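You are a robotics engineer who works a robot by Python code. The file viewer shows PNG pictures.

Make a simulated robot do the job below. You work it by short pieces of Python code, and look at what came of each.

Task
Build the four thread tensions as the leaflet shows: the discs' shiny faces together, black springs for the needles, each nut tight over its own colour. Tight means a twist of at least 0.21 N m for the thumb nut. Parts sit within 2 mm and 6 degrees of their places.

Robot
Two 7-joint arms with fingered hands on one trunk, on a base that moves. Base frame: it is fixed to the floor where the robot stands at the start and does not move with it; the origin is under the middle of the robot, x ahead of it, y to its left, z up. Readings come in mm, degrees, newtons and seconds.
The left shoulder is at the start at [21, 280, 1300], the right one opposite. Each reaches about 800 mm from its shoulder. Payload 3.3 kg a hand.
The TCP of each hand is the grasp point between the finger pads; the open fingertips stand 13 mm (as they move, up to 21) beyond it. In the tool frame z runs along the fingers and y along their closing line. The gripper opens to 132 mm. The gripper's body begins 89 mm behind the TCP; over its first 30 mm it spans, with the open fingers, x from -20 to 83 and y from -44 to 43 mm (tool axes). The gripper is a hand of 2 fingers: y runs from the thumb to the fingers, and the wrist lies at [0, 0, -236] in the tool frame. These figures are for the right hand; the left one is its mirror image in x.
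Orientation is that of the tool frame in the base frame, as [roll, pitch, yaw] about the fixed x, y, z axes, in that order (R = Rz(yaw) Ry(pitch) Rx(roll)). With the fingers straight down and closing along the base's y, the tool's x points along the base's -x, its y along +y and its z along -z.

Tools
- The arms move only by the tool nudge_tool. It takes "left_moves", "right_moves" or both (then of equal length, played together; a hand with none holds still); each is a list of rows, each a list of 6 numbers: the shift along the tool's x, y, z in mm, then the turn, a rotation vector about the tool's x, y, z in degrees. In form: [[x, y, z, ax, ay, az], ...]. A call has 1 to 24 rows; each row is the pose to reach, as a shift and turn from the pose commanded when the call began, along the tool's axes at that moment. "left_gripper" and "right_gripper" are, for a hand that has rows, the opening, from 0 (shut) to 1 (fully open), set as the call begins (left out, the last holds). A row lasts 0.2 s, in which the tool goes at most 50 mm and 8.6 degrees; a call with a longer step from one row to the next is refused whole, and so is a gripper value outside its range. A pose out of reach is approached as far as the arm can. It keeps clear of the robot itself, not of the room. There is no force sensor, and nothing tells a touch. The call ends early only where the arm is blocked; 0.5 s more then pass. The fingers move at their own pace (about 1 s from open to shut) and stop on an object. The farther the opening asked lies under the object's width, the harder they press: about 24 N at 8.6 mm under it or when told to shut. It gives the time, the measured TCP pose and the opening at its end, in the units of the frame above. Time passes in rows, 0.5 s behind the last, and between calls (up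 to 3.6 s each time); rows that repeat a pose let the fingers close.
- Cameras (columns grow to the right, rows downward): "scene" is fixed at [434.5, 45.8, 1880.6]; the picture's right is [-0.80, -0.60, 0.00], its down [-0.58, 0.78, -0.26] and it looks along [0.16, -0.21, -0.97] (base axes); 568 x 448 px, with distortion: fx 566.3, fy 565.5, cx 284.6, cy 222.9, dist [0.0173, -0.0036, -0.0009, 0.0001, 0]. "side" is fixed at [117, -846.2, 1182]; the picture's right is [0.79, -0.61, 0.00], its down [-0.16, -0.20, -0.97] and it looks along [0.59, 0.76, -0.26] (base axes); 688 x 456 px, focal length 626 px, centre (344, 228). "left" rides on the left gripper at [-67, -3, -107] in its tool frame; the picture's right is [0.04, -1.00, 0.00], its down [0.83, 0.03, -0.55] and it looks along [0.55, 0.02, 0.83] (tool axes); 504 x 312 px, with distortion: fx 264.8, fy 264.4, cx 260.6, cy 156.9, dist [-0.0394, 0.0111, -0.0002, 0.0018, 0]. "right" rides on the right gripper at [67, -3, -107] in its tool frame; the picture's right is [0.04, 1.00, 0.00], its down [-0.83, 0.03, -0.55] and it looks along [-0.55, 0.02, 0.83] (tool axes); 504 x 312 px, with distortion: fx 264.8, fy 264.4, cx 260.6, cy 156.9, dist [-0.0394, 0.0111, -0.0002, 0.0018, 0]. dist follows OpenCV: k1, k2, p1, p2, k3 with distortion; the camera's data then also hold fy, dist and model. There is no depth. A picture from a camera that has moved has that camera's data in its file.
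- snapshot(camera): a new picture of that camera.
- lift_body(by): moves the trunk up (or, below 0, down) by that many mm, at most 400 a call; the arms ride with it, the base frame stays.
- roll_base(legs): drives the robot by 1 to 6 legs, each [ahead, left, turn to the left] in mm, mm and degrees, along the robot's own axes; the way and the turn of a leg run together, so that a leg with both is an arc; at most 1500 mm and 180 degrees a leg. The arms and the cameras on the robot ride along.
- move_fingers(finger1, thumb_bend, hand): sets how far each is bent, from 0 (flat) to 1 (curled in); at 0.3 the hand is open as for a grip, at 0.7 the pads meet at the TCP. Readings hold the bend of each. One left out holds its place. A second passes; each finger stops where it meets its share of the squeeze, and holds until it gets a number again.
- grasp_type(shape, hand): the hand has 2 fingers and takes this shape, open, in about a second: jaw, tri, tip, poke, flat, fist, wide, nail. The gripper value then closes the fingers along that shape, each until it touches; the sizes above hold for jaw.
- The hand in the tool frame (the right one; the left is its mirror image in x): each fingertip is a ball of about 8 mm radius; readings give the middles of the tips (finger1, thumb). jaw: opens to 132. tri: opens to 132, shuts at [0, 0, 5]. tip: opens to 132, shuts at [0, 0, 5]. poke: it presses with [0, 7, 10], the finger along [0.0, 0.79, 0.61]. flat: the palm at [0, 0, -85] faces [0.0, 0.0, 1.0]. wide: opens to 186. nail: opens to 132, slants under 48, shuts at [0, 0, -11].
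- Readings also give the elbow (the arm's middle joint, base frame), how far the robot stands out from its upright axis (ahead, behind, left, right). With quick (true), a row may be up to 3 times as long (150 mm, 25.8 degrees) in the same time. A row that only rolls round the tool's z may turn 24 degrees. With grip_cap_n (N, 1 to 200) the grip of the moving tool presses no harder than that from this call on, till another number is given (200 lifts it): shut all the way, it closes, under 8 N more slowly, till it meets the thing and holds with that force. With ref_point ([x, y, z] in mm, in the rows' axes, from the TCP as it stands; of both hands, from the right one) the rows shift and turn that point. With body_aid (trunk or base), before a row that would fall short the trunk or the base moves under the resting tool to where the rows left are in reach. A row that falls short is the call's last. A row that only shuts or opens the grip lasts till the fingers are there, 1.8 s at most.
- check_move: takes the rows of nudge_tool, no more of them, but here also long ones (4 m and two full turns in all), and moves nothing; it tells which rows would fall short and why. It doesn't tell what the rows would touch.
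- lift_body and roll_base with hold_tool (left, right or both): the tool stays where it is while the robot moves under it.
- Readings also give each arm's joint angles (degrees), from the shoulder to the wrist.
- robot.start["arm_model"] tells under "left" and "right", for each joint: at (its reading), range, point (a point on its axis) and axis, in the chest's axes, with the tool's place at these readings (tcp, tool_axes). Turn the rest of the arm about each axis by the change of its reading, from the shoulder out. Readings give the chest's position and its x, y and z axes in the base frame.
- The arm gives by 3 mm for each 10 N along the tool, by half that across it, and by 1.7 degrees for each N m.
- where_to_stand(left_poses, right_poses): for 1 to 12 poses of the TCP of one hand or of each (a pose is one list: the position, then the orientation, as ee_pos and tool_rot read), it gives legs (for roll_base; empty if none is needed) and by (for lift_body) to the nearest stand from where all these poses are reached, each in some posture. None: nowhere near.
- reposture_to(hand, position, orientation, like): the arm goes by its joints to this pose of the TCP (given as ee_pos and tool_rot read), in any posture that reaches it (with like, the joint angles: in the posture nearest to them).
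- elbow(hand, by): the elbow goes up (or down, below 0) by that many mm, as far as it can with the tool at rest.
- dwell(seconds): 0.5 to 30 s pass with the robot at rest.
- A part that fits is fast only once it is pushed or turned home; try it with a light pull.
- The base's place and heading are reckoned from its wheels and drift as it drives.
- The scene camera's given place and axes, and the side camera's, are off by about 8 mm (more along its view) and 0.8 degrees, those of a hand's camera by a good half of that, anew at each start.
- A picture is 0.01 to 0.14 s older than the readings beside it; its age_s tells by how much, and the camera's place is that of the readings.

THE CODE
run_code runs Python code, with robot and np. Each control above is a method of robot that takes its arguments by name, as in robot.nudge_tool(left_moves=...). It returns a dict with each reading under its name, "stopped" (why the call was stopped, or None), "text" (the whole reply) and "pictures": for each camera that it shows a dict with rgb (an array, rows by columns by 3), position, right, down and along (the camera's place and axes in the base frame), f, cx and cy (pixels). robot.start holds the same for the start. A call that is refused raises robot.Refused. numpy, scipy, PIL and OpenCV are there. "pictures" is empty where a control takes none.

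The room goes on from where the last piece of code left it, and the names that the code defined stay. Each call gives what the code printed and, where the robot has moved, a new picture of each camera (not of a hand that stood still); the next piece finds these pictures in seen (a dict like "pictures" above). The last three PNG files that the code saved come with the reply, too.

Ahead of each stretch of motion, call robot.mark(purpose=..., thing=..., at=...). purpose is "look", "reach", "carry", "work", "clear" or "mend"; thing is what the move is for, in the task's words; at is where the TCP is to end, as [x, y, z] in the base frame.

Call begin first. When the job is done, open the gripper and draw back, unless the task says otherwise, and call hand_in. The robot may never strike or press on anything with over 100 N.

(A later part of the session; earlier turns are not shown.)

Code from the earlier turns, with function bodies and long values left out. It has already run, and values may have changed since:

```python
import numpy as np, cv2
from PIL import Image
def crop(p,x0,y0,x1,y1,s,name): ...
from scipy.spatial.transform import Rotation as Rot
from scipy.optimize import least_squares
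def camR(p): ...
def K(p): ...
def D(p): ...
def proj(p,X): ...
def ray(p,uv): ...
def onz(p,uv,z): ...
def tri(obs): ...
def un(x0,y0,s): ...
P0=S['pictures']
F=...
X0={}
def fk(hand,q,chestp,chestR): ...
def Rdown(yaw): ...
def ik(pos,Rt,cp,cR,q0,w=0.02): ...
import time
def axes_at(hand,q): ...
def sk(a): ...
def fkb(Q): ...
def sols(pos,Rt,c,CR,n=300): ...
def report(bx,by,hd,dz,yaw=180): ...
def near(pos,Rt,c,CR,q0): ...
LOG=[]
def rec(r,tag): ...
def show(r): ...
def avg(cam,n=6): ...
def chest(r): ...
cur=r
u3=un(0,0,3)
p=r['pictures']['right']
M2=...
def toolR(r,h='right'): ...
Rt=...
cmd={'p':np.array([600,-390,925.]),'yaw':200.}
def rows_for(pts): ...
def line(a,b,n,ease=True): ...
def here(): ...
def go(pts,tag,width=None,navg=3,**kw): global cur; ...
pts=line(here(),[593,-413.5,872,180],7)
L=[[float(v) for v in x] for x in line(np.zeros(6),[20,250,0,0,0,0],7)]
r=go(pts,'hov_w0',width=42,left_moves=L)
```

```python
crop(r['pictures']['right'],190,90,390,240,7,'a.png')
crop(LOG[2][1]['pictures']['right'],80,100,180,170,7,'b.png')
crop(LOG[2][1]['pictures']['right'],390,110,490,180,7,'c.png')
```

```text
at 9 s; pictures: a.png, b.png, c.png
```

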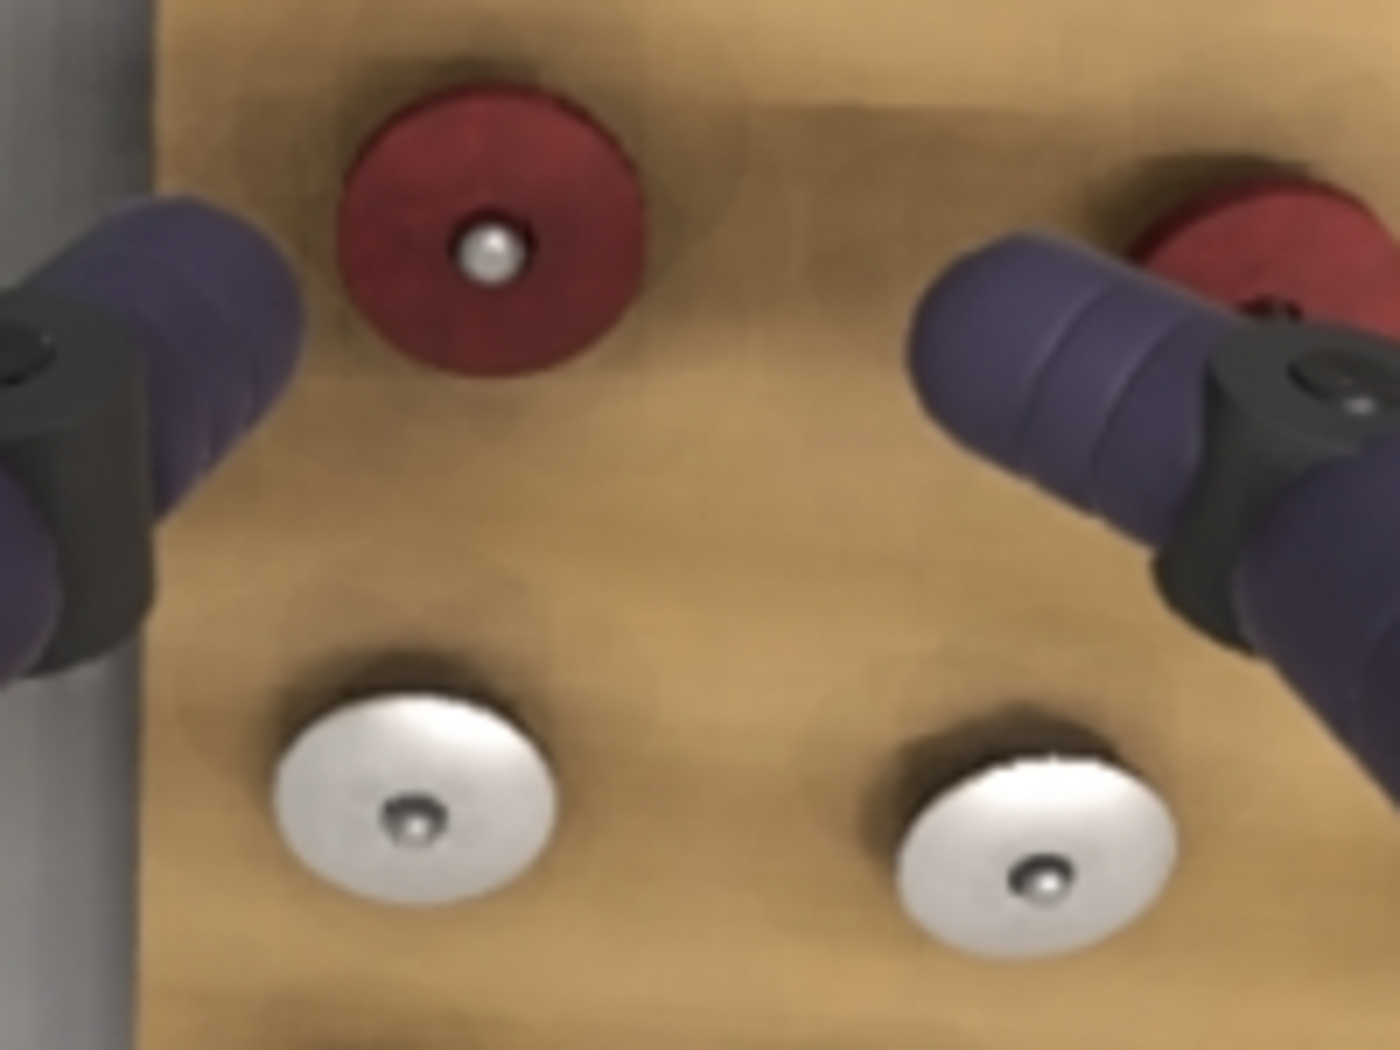

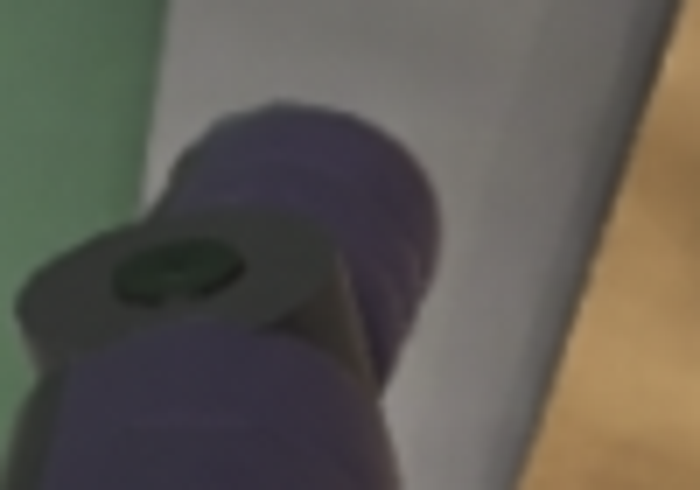

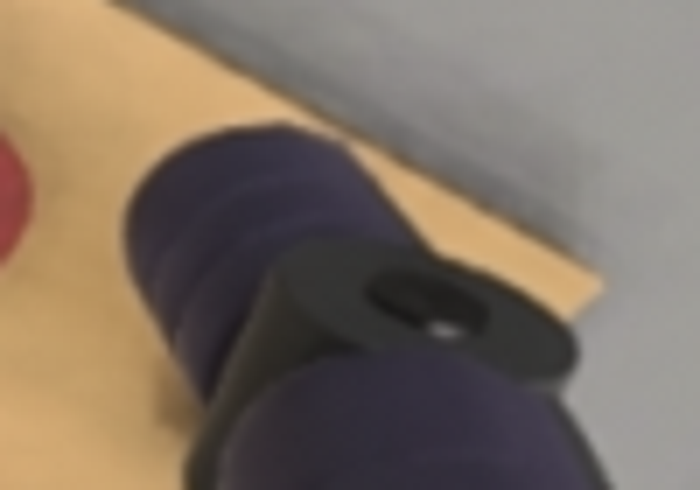

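```python
from scipy.ndimage import map_coordinates, gaussian_filter1d
Rn=np.array([[0.0412,0.9992,0.0],[-0.8333,0.0342,-0.5517],[-0.5513,0.0229,0.834]]);u_,_,v_=np.linalg.svd(Rn);Rn=u_@v_
Rn=Rot.from_matrix([camR(x['pictures']['right'])@toolR(x) for t_,x in LOG]).mean().as_matrix()
tn=np.array([67,-3,-107.])
print(Rn)
def toolpose(r):
    # mean of the two noisy readings (ee pose and the camera's given place)
    q=r['pictures']['right'];R1=toolR(r);R2=camR(q).T@Rn
    R=Rot.from_matrix([R1,R2]).mean().as_matrix()
    return 0.5*(np.array(r['right_ee_pos'])+q['position']-R@tn),R
def mk(p,pos,R):
    q=dict(p);q['position']=pos;q['right'],q['down'],q['along']=R;return q
def handcam(p,tp,tR,m):
    Rc=Rot.from_rotvec(np.radians(m[3:])).as_matrix()@Rn
    return mk(p,tp+tR@(tn+m[:3]),Rc@tR.T)
def fixcam(p,d): return mk(p,p['position']+d[:3],Rot.from_rotvec(np.radians(d[3:])).as_matrix()@camR(p))
def adj(tp,tR,d): return tp+d[:3],Rot.from_rotvec(np.radians(d[3:])).as_matrix()@tR
u7=un(190,90,7);rl=un(360,0,8)
def rlf(X,Y): return un(150,0,5)(1449-X,1399-Y)
OB={0:{k:v[2] for k,v in F.items() if v[2] is not None},
 1:{'nG':rlf(1368,1196),'nB':rlf(1283,1366),'cG':rl(353,128),'cR':rl(604,384),'cY':rl(822,610),'lf_tr':np.array([141.5,170.5])},
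 2:{**{k:u3(*v) for k,v in M2.items()},'bc0':u3(636,16),'bc1':u3(1428,455)},
 3:{'w0':u7(492,252),'w2':u3(1419,451),'s0':u7(414,822),'s1':u7(1043,883),'d0':u3(724,790),'d1':u3(952,807),'d2':u3(1169,823),'k1':u3(814,895),'nR':u3(1029,916),'bc0':u3(643,183)}}
TIP={3:[((0,29.1,5),u7(1022,350)),((0,-29.1,5),u7(190,312))],2:[((0,74,5),un(390,110,7)(252,242)),((0,-74,5),un(80,100,7)(312,222))]}
names=list(X0)
def unpack(x):
    return x[:6],x[6:12],x[12:18],x[18:42].reshape(4,6),dict(zip(names,x[42:].reshape(-1,3)))
TP=[toolpose(x) for t_,x in LOG]
def res(x):
    m,ds,dd,dp,X=unpack(x);out=[m/[5,5,5,.5,.5,.5],ds/[8,8,12,.8,.8,.8],dd/[8,8,12,.8,.8,.8],dp[0]/[4,4,.5,.1,.1,.4],(dp[1:]/[.35,.35,.35,.07,.07,.07]).ravel()]
    for ci,(cn,d) in enumerate((('scene',ds),('side',dd))):
        ks=[k for k in names if F[k][ci] is not None]
        out.append(((proj(fixcam(P0[cn],d),[X[k] for k in ks])-[F[k][ci] for k in ks])/0.3).ravel())
    for i,o in OB.items():
        tp,tR=adj(*TP[i],dp[i]);c=handcam(P0['right'],tp,tR,m)
        out.append(((proj(c,[X[k] for k in o])-list(o.values()))/0.35).ravel())
        for t3,uv in TIP.get(i,[]): out.append((proj(c,tp+tR@np.array(t3))[0]-uv)/1.0)
    return np.concatenate(out)
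x0=np.r_[np.zeros(42),np.array([X0[k] for k in names]).ravel()]
t=time.time();sol=least_squares(res,x0,loss='soft_l1');print(time.time()-t,np.sqrt(np.mean(sol.fun**2)))
m,ds,dd,dp,X1=unpack(sol.x);print(m,ds,dd,dp,sep='\n')
print('sd',np.sqrt(np.diag(np.linalg.inv(sol.jac.T@sol.jac)))[:6])
for k in names: print(k,X1[k])
print(sol.fun[-40:])
```

```text
[[ 0.04  1.    0.  ]
 [-0.83  0.03 -0.55]
 [-0.55  0.02  0.83]]
10.450730562210083 0.5680894456620907
[-3.74 -6.35 -0.1   0.29  0.32  0.26]
[ 4.46  1.64  0.68 -0.62 -0.31  0.26]
[ 3.64 -5.41  0.84  0.04 -0.15 -0.2 ]
[[ 0.66  1.68  0.42  0.06 -0.07  0.06]
 [-0.09 -0.07 -0.01  0.    0.03 -0.01]
 [-0.06 -0.15 -0.19 -0.08 -0.01 -0.02]
 [ 0.13  0.25  0.02  0.01 -0.01  0.01]]
sd [0.5  0.68 0.57 0.16 0.24 0.11]
w0 [ 599.26 -420.74  843.01]
w1 [ 604.6  -354.71  842.78]
w2 [ 609.8  -288.78  842.84]
w3 [ 614.86 -223.2   843.16]
s0 [ 665.01 -426.02  842.34]
s1 [ 670.21 -360.14  842.78]
s2 [ 675.41 -294.21  842.55]
s3 [ 680.53 -228.71  843.02]
d0 [ 730.74 -431.35  843.42]
d1 [ 736.2  -365.3   843.19]
d2 [ 741.3  -299.4   843.57]
d3 [ 746.63 -233.58  843.69]
nY [ 816.83 -398.59  845.74]
nR [ 792.88 -330.23  845.78]
nG [ 841.69 -249.18  846.39]
nB [ 788.35 -245.55  846.33]
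k0 [ 828.79 -445.61  852.01]
k1 [ 771.24 -403.5   851.71]
g0 [ 851.38 -353.06  851.85]
g1 [ 848.86 -299.33  852.09]
bc0 [ 567.73 -447.8   828.17]
bc1 [ 587.84 -191.35  829.62]
bc2 [ 889.36 -473.62  830.16]
pB [637.79 -61.79 921.77]
pG [641.97   5.19 920.8 ]
pR [645.32  70.04 921.51]
pY [648.51 134.87 922.14]
cB [638.13 -62.08 875.33]
cG [641.83   4.04 874.94]
cR [645.28  70.14 874.89]
cY [648.81 135.28 875.24]
lf_tr [ 867.6  -182.65 1085.52]
lf_br [ 718.5  -172.53  824.05]
ear [ 634.67 -115.09  826.94]
[ 0.13 -0.17  0.5   0.01 -0.23  0.07 -0.55  0.05  0.16 -0.82 -0.66 -3.87 -0.32 -0.79  0.16  0.21  0.19 -0.03  0.15 -0.01  0.02 -0.1   0.09 -0.43  0.41 -0.22
 -0.35  0.05 -0.35  0.05 -0.37  0.01  0.71  0.41 -0.02  0.53  0.16  0.08 -0.48  0.79]
at 9 s; pictures: none, as the robot has not moved
```

```python
def img(p): return p['f32'] if 'f32' in p else p['rgb'].astype(np.float32)
def samp(im,uv):
    return np.stack([map_coordinates(im[...,c],[uv[...,1],uv[...,0]],order=1,mode='nearest') for c in range(3)],-1)
def find_edges(im,uv,nr,w=2.0,thr=6,dirc=None):
    s=np.arange(-w-1.5,w+1.51,0.25)
    pr=samp(im,uv[:,None,:]+nr[:,None,:]*s[None,:,None])
    g=gaussian_filter1d(pr,2.0,axis=1,order=1)*4
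    g=np.linalg.norm(g,axis=2) if dirc is None else g@(np.array(dirc)/np.linalg.norm(dirc))
    g2=np.where(np.abs(s)<=w,g,-1e9);i=g2.argmax(1);k=np.arange(len(uv))
    a,b,c_=g[k,i-1],g[k,i],g[k,i+1]
    ok=(b>thr)&(b>=a)&(b>=c_)
    off=s[i]+0.25*0.5*(a-c_)/np.minimum(a-2*b+c_,-1e-6)
    H,W=im.shape[:2];ok&=(uv[:,0]>3)&(uv[:,0]<W-4)&(uv[:,1]>3)&(uv[:,1]<H-4)
    return uv+nr*off[:,None],ok
def ring_pts(c,C,r,part='all',n=48,span=80):
    a0=np.arctan2(c['position'][1]-C[1],c['position'][0]-C[0])
    if part=='all': a=a0+np.linspace(0,2*np.pi,n,endpoint=False)
    else: a=a0+(0 if part=='near' else np.pi)+np.radians(np.linspace(-span,span,n//2))
    e=np.c_[np.cos(a),np.sin(a),0*a];tg=np.c_[-np.sin(a),np.cos(a),0*a]
    P=np.array(C)+r*e;uv=proj(c,P);t=proj(c,P+0.05*tg)-uv;nr=np.c_[t[:,1],-t[:,0]];nr/=np.linalg.norm(nr,axis=1)[:,None]
    o=proj(c,P+0.05*e)-uv;sc=(nr*o).sum(1)/0.05;nr*=np.sign(sc)[:,None]
    return uv,nr,np.abs(sc)
def normpts(p,uv):
    n=cv2.undistortPoints(np.array(uv,float).reshape(-1,1,2),K(p),D(p)).reshape(-1,2);return np.c_[n,np.ones(len(n))]
def ring_res(pos,R,n3,C,r):
    d=n3@R;t=(C[2]-pos[2])/d[:,2];P=pos+d*t[:,None]
    return np.hypot(P[:,0]-C[0],P[:,1]-C[1])-r
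def draw(p,box,s,name,pts=(),pts2=()):
    x0,y0,x1,y1=[int(v) for v in box];x0=max(x0,0);y0=max(y0,0)
    a=p['rgb'][y0:y1,x0:x1];a=cv2.resize(a,None,fx=s,fy=s,interpolation=cv2.INTER_CUBIC)
    for PS,col in ((pts,(0,255,0)),(pts2,(255,0,255))):
        for q in PS:
            for u in np.atleast_2d(q): cv2.circle(a,(int(((u[0]-x0+.5)*s-.5)*16),int(((u[1]-y0+.5)*s-.5)*16)),24,col,-1,cv2.LINE_AA,4)
    if name: Image.fromarray(a).save(name)
    return a
cams={i:handcam(LOG[i][1]['pictures']['right'],*adj(*TP[i],dp[i]),m) for i in range(4)}
cside=fixcam(LOG[2][1]['pictures']['side'],dd);cscene=fixcam(LOG[2][1]['pictures']['scene'],ds)
def overlay(c):
    o=[]
    for k in ['w0','w1','w2','w3']:
        o+=[ring_pts(c,X1[k]-[0,0,3],13,'all')[0],ring_pts(c,X1[k]-[0,0,7],13,'near')[0]]
    for k in ['s0','s1','s2','s3']: o+=[ring_pts(c,X1[k]-[0,0,5],15,'all')[0]]
    for k in ['d0','d1','d2','d3']: o+=[ring_pts(c,X1[k]-[0,0,3],15,'all')[0]]
    return o
draw(cams[3],(200,90,400,290),6,'a.png',overlay(cams[3]))
draw(cams[2],(150,40,410,270),5,'b.png',overlay(cams[2]))
draw(cside,(330,290,550,400),6,'c.png',overlay(cside))
```

```text
at 9 s; pictures: a.png, b.png, c.png
```

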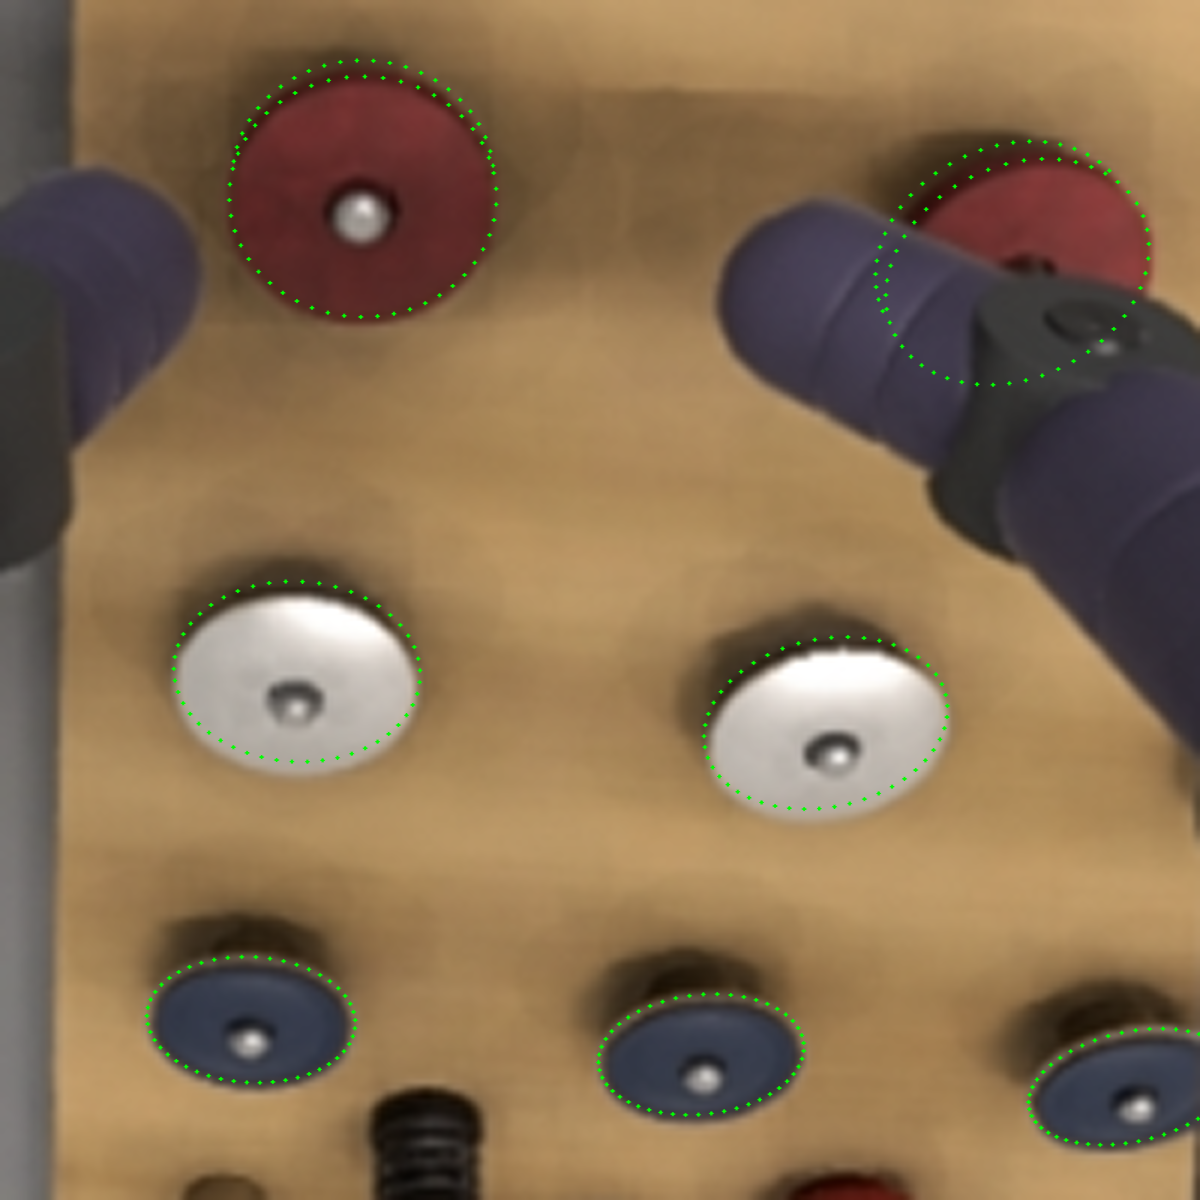

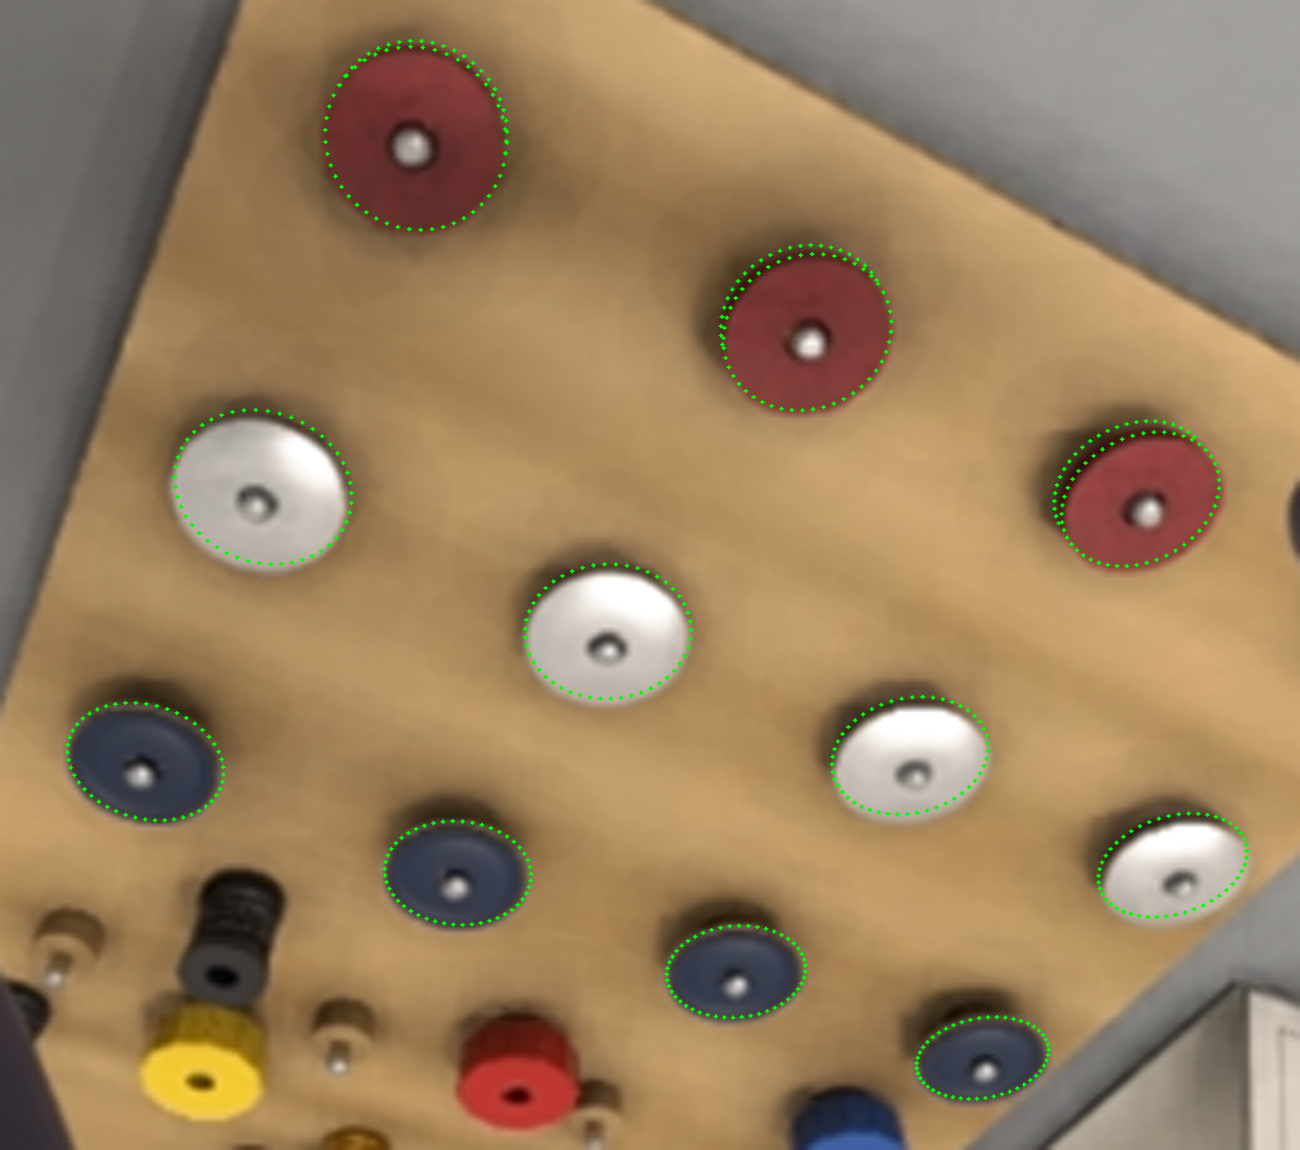

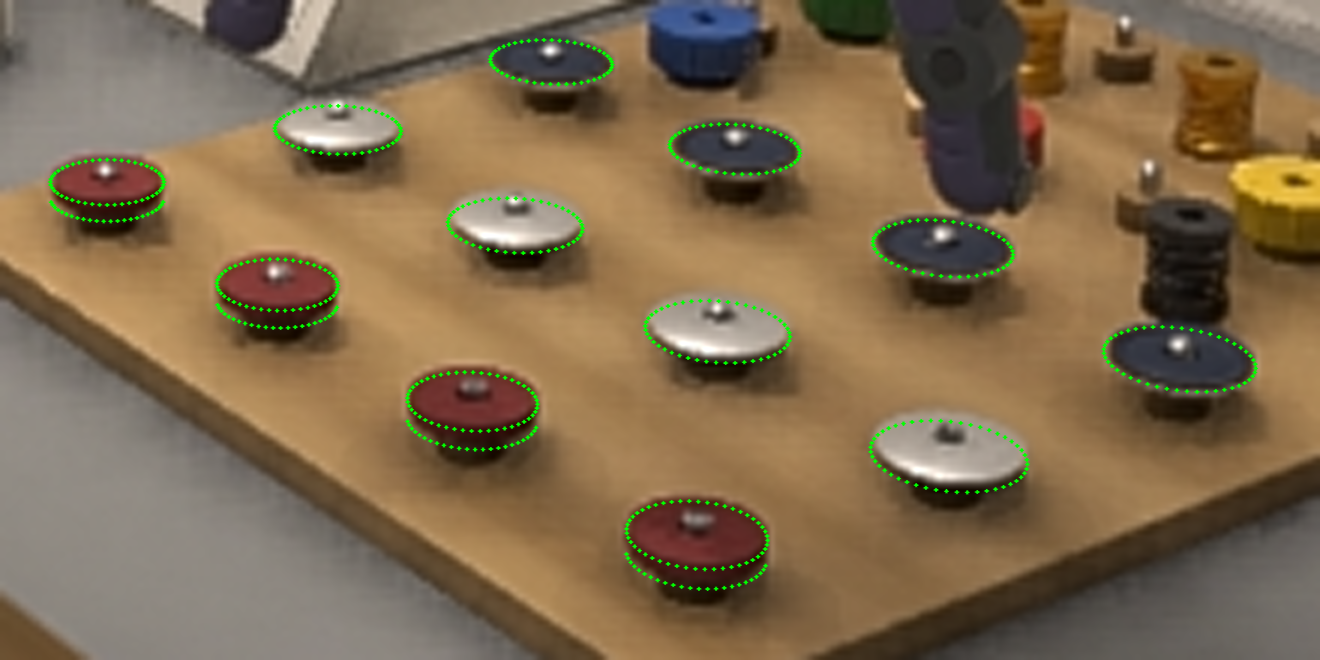

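```python
robot.mark(purpose='reach',thing='first red washer',at=[599.3,-420.7,844.7])
pts=[[596.5,-417.5,867,180],[599,-420.3,859,180],[599.3,-420.7,850,180],[599.3,-420.7,844.7,180]]
r=go(pts,'at_w0')
r['pictures']['side']=avg('side',4)
def nowcam(r): return handcam(r['pictures']['right'],*toolpose(r),m)
c=nowcam(r)
def tipring(c,C,rad=8,n=36):
    v=C-c['position'];d=np.linalg.norm(v);v=v/d;a=np.cross(v,[0,0,1]);a/=np.linalg.norm(a);b=np.cross(v,a)
    th=np.linspace(0,2*np.pi,n,endpoint=False)
    return proj(c,C-v*rad**2/d+rad*np.sqrt(1-rad**2/d**2)*(np.outer(np.cos(th),a)+np.outer(np.sin(th),b)))
tp,tR=toolpose(r)
tips=[tp+tR@np.array([0,s*29.1,5]) for s in (1,-1)]
draw(c,(180,90,380,200),7,'a.png',[ring_pts(c,[599.3,-420.7,841],13)[0]],[tipring(c,t_) for t_ in tips])
cs=fixcam(r['pictures']['side'],dd)
draw(cs,(405,345,490,410),14,'b.png',[ring_pts(cs,[599.3,-420.7,841],13)[0]],[tipring(cs,t_) for t_ in tips])
```

```text
at_w0 t 10.4 stop None cmd [ 599.3 -420.7  844.7  180. ] err [-0.1  0.4  1.3] rot [179.9, 0.1, -179.9] w 41.7 tips [[-0.2, 29.3, 5.4], [0.2, -28.9, 4.4]] q [  73  107 -122  113  -42  -12   29] cz 1296.7
at 10 s; pictures: scene, right, side, a.png, b.png
```

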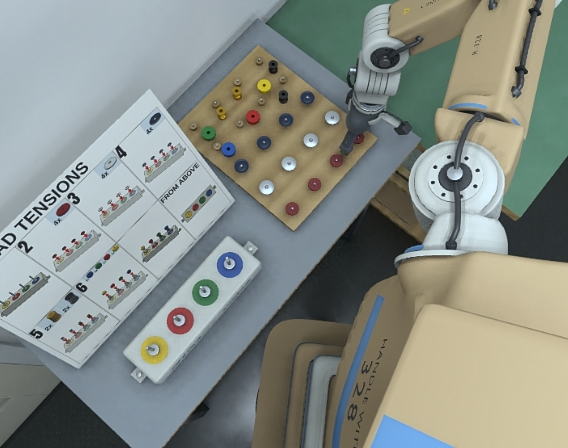

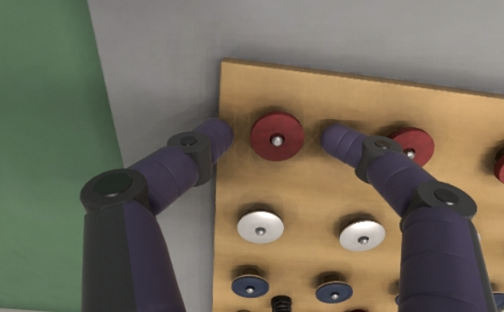

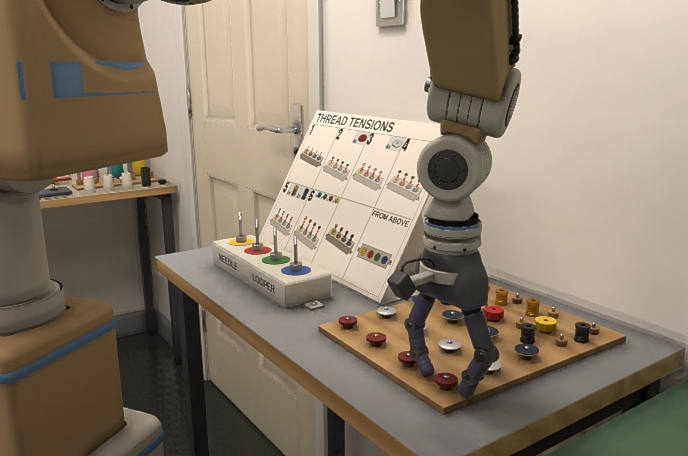

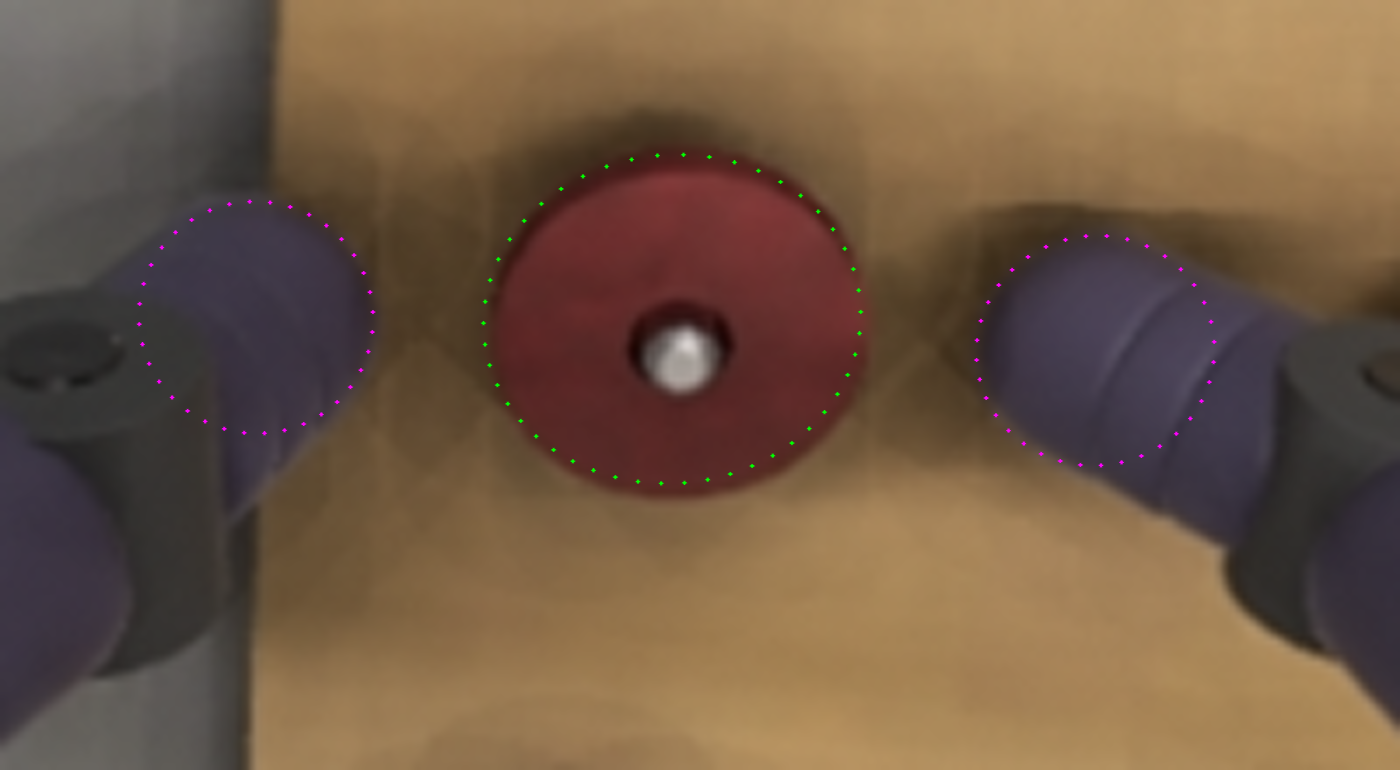

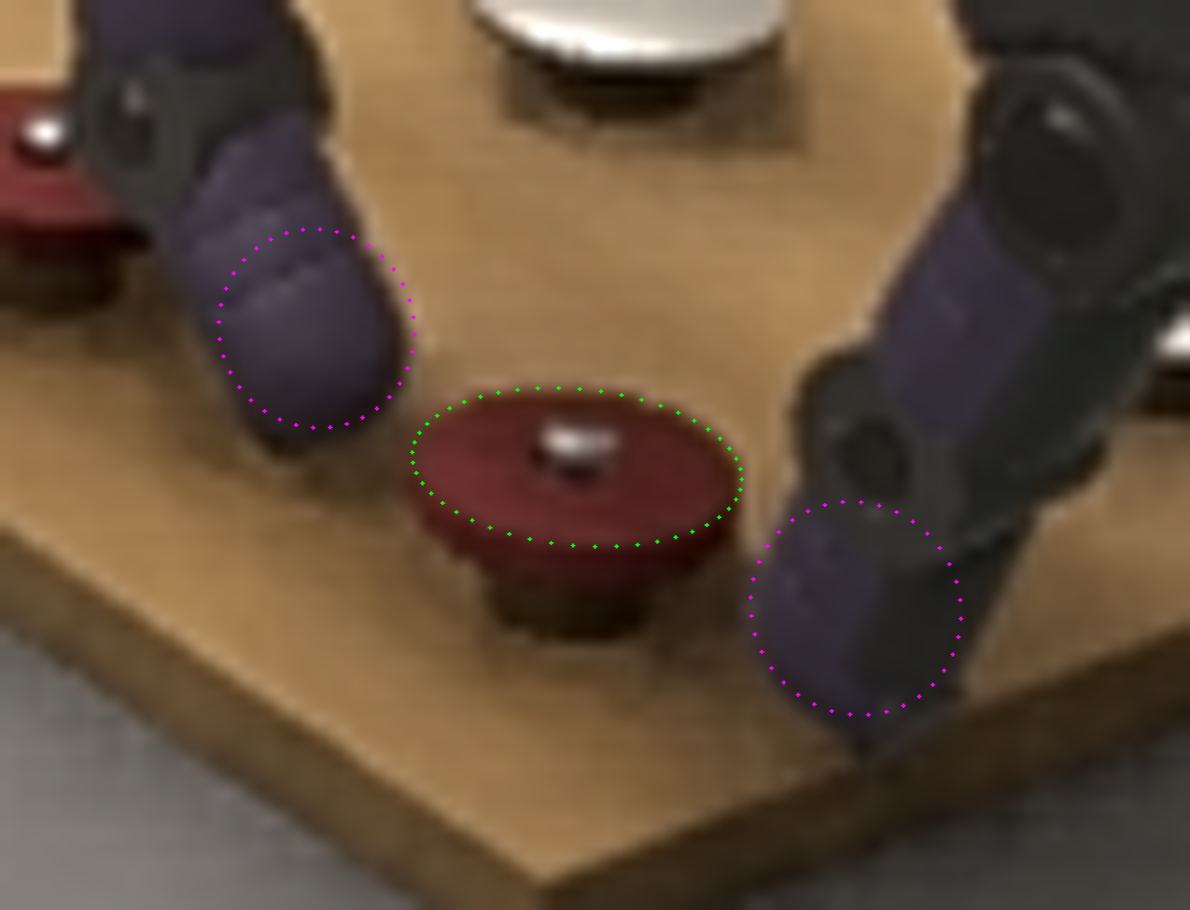

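```python
# edge-based bundle adjustment
OBJ={k:X1[k][:2].copy() for k in X1 if k[0] in 'wsd' and len(k)==2}
for k in 'BGRY': OBJ['p'+k]=X1['c'+k][:2].copy()
RING={'w_top':[841.,13.],'w_bot':[838.,13.],'s_rim':[839.3,15.],'d_top':[841.,14.5],'patch':[865.5,20.],'collar':[875.,9.]}
USE={'w':[('w_top','far'),('w_bot','near')],'s':[('s_rim','all')],'d':[('d_top','all')],'p':[('patch','all')]}
def fingermask(p):
    f=img(p);R_,G_,B_=f[...,0],f[...,1],f[...,2]
    mk_=((f.max(2)<115)&(B_>R_-6)&(B_>=G_-6)&(R_>G_-5)).astype(np.uint8)
    mk_=cv2.morphologyEx(mk_,cv2.MORPH_OPEN,np.ones((3,3),np.uint8))
    n,lab=cv2.connectedComponents(cv2.morphologyEx(mk_,cv2.MORPH_CLOSE,np.ones((7,7),np.uint8)))
    keep=[l for l in np.unique(lab[-3]) if l>0 and (lab==l).sum()>2500]
    return cv2.dilate(np.isin(lab,keep).astype(np.uint8),np.ones((7,7),np.uint8))>0
def extract(c,keys,w=2.5,mask=None):
    im=img(c);E=[]
    for k in keys:
        for rn,part in USE[k[0]]:
            z,rad=RING[rn];C=np.r_[OBJ[k],z]
            if (C-c['position'])@c['along']<40: continue
            u0=proj(c,C)[0]
            xc=camR(c)@(C-c['position'])
            if abs(xc[0]/xc[2])>1.2 or abs(xc[1]/xc[2])>0.8: continue
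            uv,nr,sc=ring_pts(c,C,rad,part,n=32)
            dirc={'s':(-1,-1,-1.5),'d':(1,.7,0),'w':(0,1,.2) if part=='far' else (0,1,.2),'p':None}[k[0]]
            e,ok=find_edges(im,uv,nr,w,thr=4,dirc=dirc)
            if mask is not None:
                ii=np.clip(np.round(e).astype(int),0,[mask.shape[1]-1,mask.shape[0]-1]);ok&=~mask[ii[:,1],ii[:,0]]
            if ok.sum()>=4: E.append((k,rn,normpts(c,e[ok]),sc[ok],e[ok]))
    return E
boardkeys=[k for k in OBJ if k[0]!='p']
Ed={}
for i in (2,3,4):
    c=nowcam(LOG[i][1]);Ed[i]=extract(c,boardkeys,mask=fingermask(c))
c=nowcam(LOG[4][1]);a=draw(c,(0,0,504,312),3,'a.png',[e[4] for e in Ed[4]])
c=nowcam(LOG[2][1]);a=draw(c,(0,0,504,312),3,'b.png',[e[4] for e in Ed[2]])
Image.fromarray((fingermask(c)*255).astype(np.uint8)).save('c.png')
```

```text
at 10 s; pictures: a.png, b.png, c.png
```

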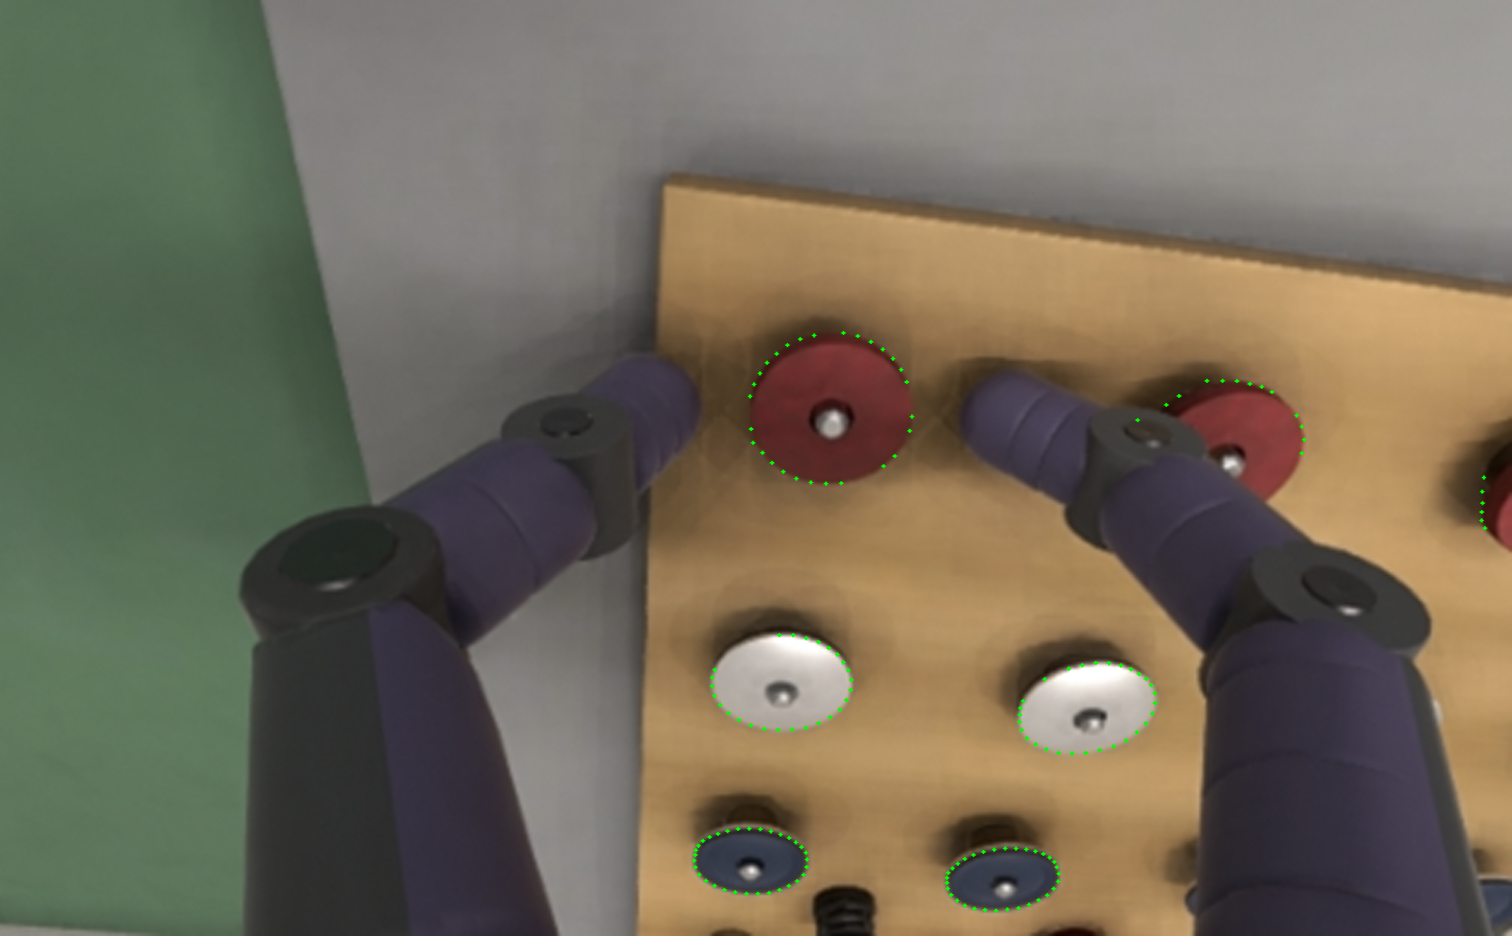

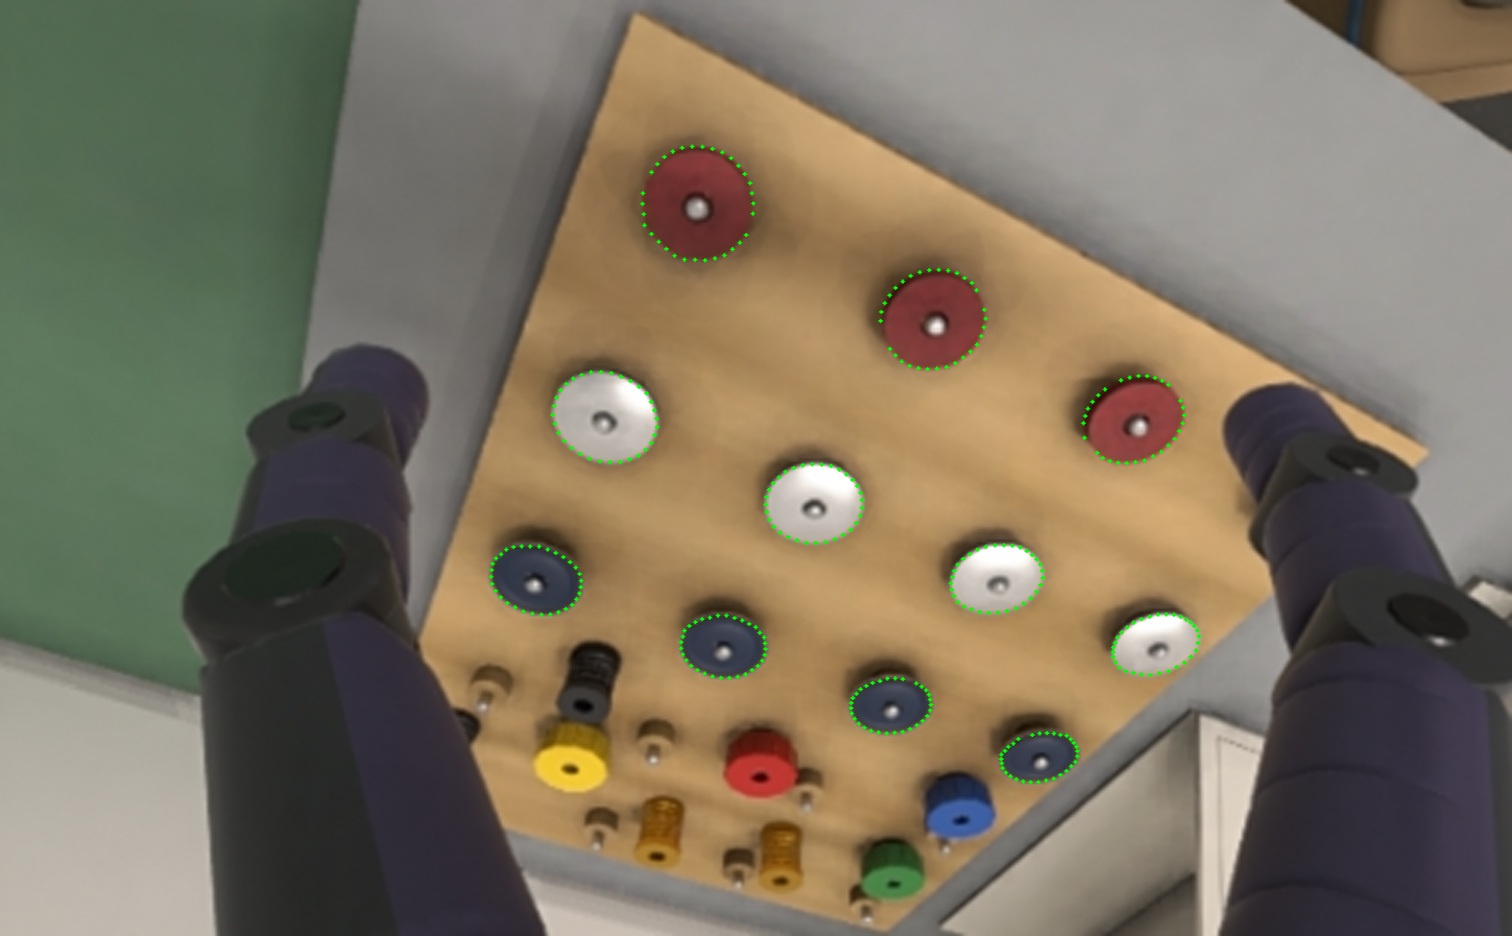

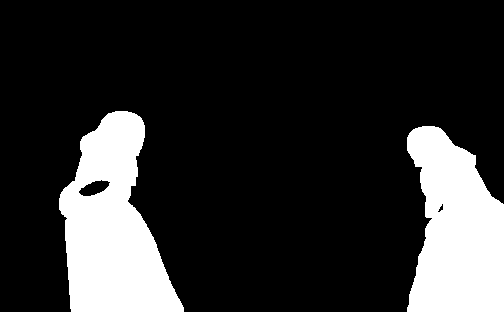

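```python
def tip_edges(r,half):
    c=nowcam(r);tp,tR=toolpose(r);out=[]
    for s in (1,-1):
        C=tp+tR@np.array([0,s*half,5]);uv=tipring(c,C,n=48);u0=proj(c,C)[0];nr=(uv-u0)/np.linalg.norm(uv-u0,axis=1)[:,None]
        ang=np.degrees(np.arctan2(nr[:,1],-s*nr[:,0]))
        sel=(ang>-70)&(ang<(30 if half<50 else 10))
        e,ok=find_edges(img(c),uv[sel],nr[sel],2.5,4)
        out.append((np.array([0,s*half,5.]),normpts(c,e[ok]),e[ok]))
    return out
TE=tip_edges(LOG[3][1],29.1)+tip_edges(LOG[2][1],74.0)
TP=[toolpose(x) for t_,x in LOG]
def BA(Ed,TE,okeys,rkeys,sig=(.45,.09),m0=None,msig=(5,5,5,.5,.5,.5)):
    idx=list(Ed);no=len(okeys)
    m0=np.zeros(6) if m0 is None else m0
    def unp(x):
        return x[:6],x[6],dict(zip(idx,x[7:7+6*len(idx)].reshape(-1,6))),dict(zip(okeys,x[7+6*len(idx):7+6*len(idx)+2*no].reshape(-1,2))),dict(zip(rkeys,x[7+6*len(idx)+2*no:].reshape(-1,2)))
    def f(x):
        mm,tr,dp,O,RG=unp(x);O={**OBJ,**O};RG={**RING,**RG}
        out=[(mm-m0)/msig,[(tr-8)/.3]]
        Rc=Rot.from_rotvec(np.radians(mm[3:])).as_matrix()@Rn;tc=tn+mm[:3]
        for i in idx:
            out.append(dp[i]/([sig[0]]*3+[sig[1]]*3))
            tp,tR=adj(*TP[i],dp[i]);pos=tp+tR@tc;R=Rc@tR.T
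            for k,rn,n3,sc,e in Ed[i]: out.append(ring_res(pos,R,n3,np.r_[O[k],RG[rn][0]],RG[rn][1])*sc/0.35)
        for C,n3,e in TE:
            d=n3@Rc;d/=np.linalg.norm(d,axis=1)[:,None]
            out.append((np.linalg.norm(np.cross(d,C-tc),axis=1)-tr)/0.4)
        for k in rkeys: out.append((RG[k]-np.array(RING[k]))/[3,.5])
        return np.concatenate(out)
    x0=np.r_[m,8,np.zeros(6*len(idx)),np.array([OBJ[k] for k in okeys]).ravel(),np.array([RING[k] for k in rkeys]).ravel()]
    s=least_squares(f,x0,loss='soft_l1',max_nfev=25)
    sd=np.sqrt(np.diag(np.linalg.pinv(s.jac.T@s.jac)))
    print('rms',np.sqrt(np.mean(s.fun**2)),'sd m',sd[:6])
    return unp(s.x)
t=time.time()
mm,tr,dp2,O,RG=BA(Ed,TE,[k for k in boardkeys if k!='w3'],['w_top','w_bot','s_rim','d_top'])
print(time.time()-t,mm,tr);print(RG)
for k in O: print(k,O[k],O[k]-OBJ[k])
for i in dp2:
    x=LOG[i][1];tp,tR=adj(*TP[i],dp2[i])
    print(i,'true',tp,'read',x['right_ee_pos'],'cam-derived',2*TP[i][0]-x['right_ee_pos'],'cmd',x.get('cmd'),Rot.from_matrix(tR).as_euler('xyz',degrees=True),x['right_tool_rot'])
```

```text
rms 0.7706545159265585 sd m [0.39 0.32 0.42 0.16 0.14 0.12]
1.6683523654937744 [-5.5  -6.16 -1.43 -0.74  0.4   0.25] 7.963547270736419
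{'w_top': array([843.32,  12.92]), 'w_bot': array([839.75,  12.87]), 's_rim': array([840.11,  14.34]), 'd_top': array([840.09,  14.48])}
w0 [ 597.78 -421.11] [-1.48 -0.37]
w1 [ 602.87 -356.07] [-1.73 -1.36]
w2 [ 607.93 -291.08] [-1.87 -2.3 ]
s0 [ 663.22 -426.35] [-1.79 -0.33]
s1 [ 668.27 -361.08] [-1.94 -0.93]
s2 [ 673.19 -296.1 ] [-2.22 -1.89]
s3 [ 678.18 -231.24] [-2.35 -2.53]
d0 [ 729.11 -431.61] [-1.62 -0.26]
d1 [ 734.11 -366.2 ] [-2.09 -0.89]
d2 [ 739.02 -300.81] [-2.28 -1.42]
d3 [ 743.87 -235.92] [-2.75 -2.33]
2 true [ 600.09 -389.79  924.81] read [600.0, -390.3, 925.3] cam-derived [ 599.45 -389.85  926.19] cmd None [ 179.81   -0.12 -160.31] [179.8, -0.2, -160.3]
3 true [ 592.79 -413.02  872.61] read [592.8, -413.7, 872.4] cam-derived [ 592.49 -412.65  872.27] cmd [ 593.  -413.5  872.   180. ] [ 179.92    0.06 -179.85] [179.9, 0.1, -179.9]
4 true [ 598.59 -421.04  845.92] read [599.2, -420.3, 846.0] cam-derived [ 600.52 -420.28  845.64] cmd [ 599.3 -420.7  844.7  180. ] [ 179.91   -0.02 -179.91] [179.9, 0.1, -179.9]
at 10 s; pictures: none, as the robot has not moved
```

```python
r=LOG[4][1]
r['pictures']['side']=avg('side',12)
cs=fixcam(r['pictures']['side'],dd)
u14=un(405,345,14)
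def onx(c,uv,x):
    d=ray(c,uv)[0];return c['position']+d*(x-c['position'][0])/d[0]
print(onx(cs,u14(290,455),599.3),onx(cs,u14(872,757),599.3))
print('board corner',onx(cs,u14(540,880),567.7))
im=r['pictures']['side']['f32'][345:410,405:490]
Image.fromarray(np.clip(255*(im/200)**0.6,0,255).astype(np.uint8)).resize((85*14,65*14),Image.LANCZOS).save('a.png')
a=LOG[3][1]['pictures']['right']['f32'];b=LOG[4][1]['pictures']['right']['f32']
for box in [(362,138,402,158),(170,130,208,150),(420,185,470,210),(85,172,140,200)]:
    x0,y0,x1,y1=box
    w=np.eye(2,3,dtype=np.float32)
    cc,w=cv2.findTransformECC(a[y0:y1,x0:x1].mean(2),b[y0:y1,x0:x1].mean(2),w,cv2.MOTION_TRANSLATION);print(box,w[:,2],cc)
```

```text
[ 599.3  -389.2   828.62] [ 599.3  -452.35  829.45]
board corner [ 567.7  -447.32  828.08]
(362, 138, 402, 158) [ 1.16 -0.08] 0.6066422099831466
(170, 130, 208, 150) [-0.13  0.01] 0.9810973810367115
(420, 185, 470, 210) [0.12 0.06] 0.9954345833071578
(85, 172, 140, 200) [ 0.03 -0.04] 0.9934669691268186
at 10 s; pictures: a.png
```

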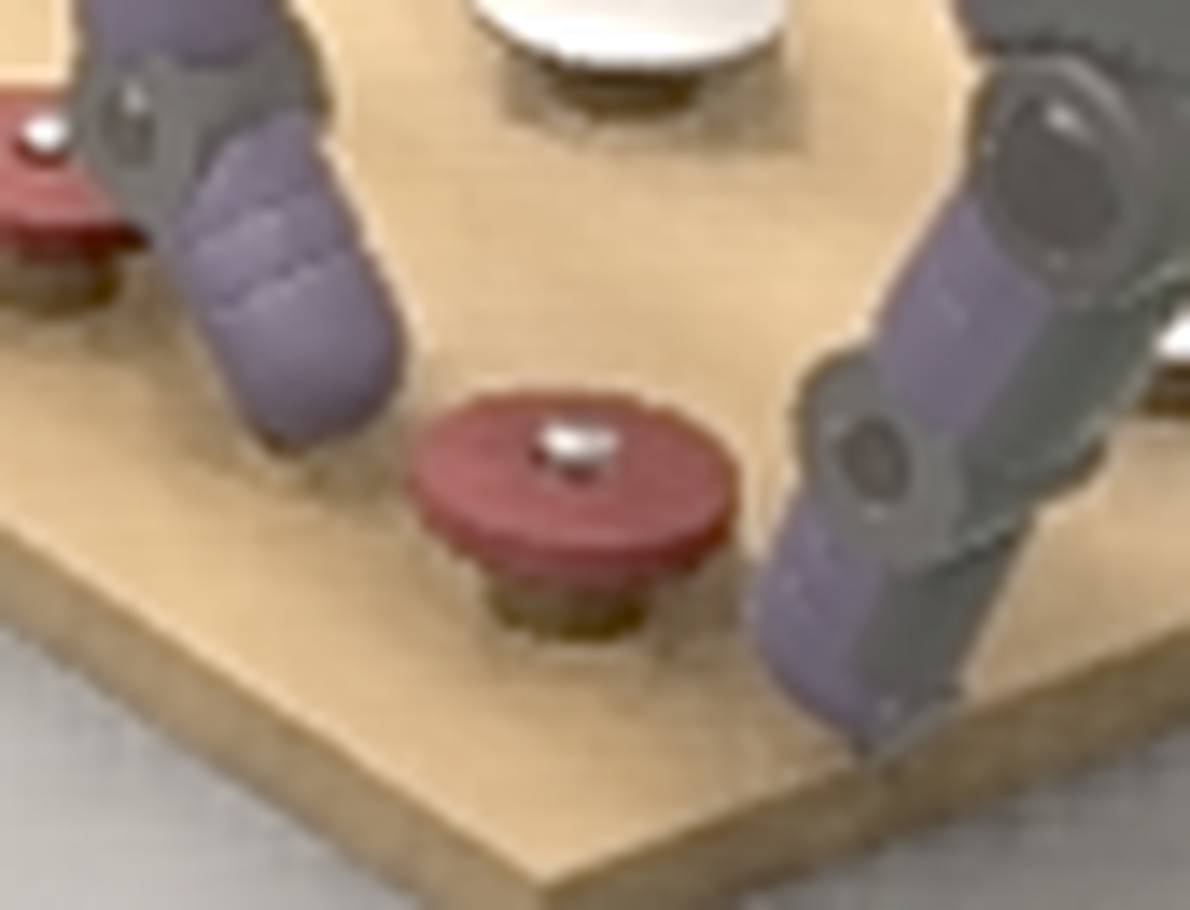

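```python
r=go([[599.2,-420.7,845.5,180]],'grip_w0',width=0,grip_cap_n=10)
r['pictures']['side']=avg('side',4)
c=nowcam(r);cs=fixcam(r['pictures']['side'],dd)
draw(c,(180,90,380,200),7,'a.png',[ring_pts(c,[599.3,-420.7,841],13)[0]])
draw(cs,(405,345,490,410),14,'b.png')
```

```text
grip_w0 t 11.7 stop None cmd [ 599.2 -420.7  845.5  180. ] err [-0.2  0.3  0.9] rot [179.9, 0.1, -179.9] w 20.1 tips [[-0.5, 18.0, 5.5], [-0.4, -17.8, 4.6]] q [  73  107 -122  113  -42  -12   29] cz 1296.7
at 12 s; pictures: scene, right, side, a.png, b.png
```

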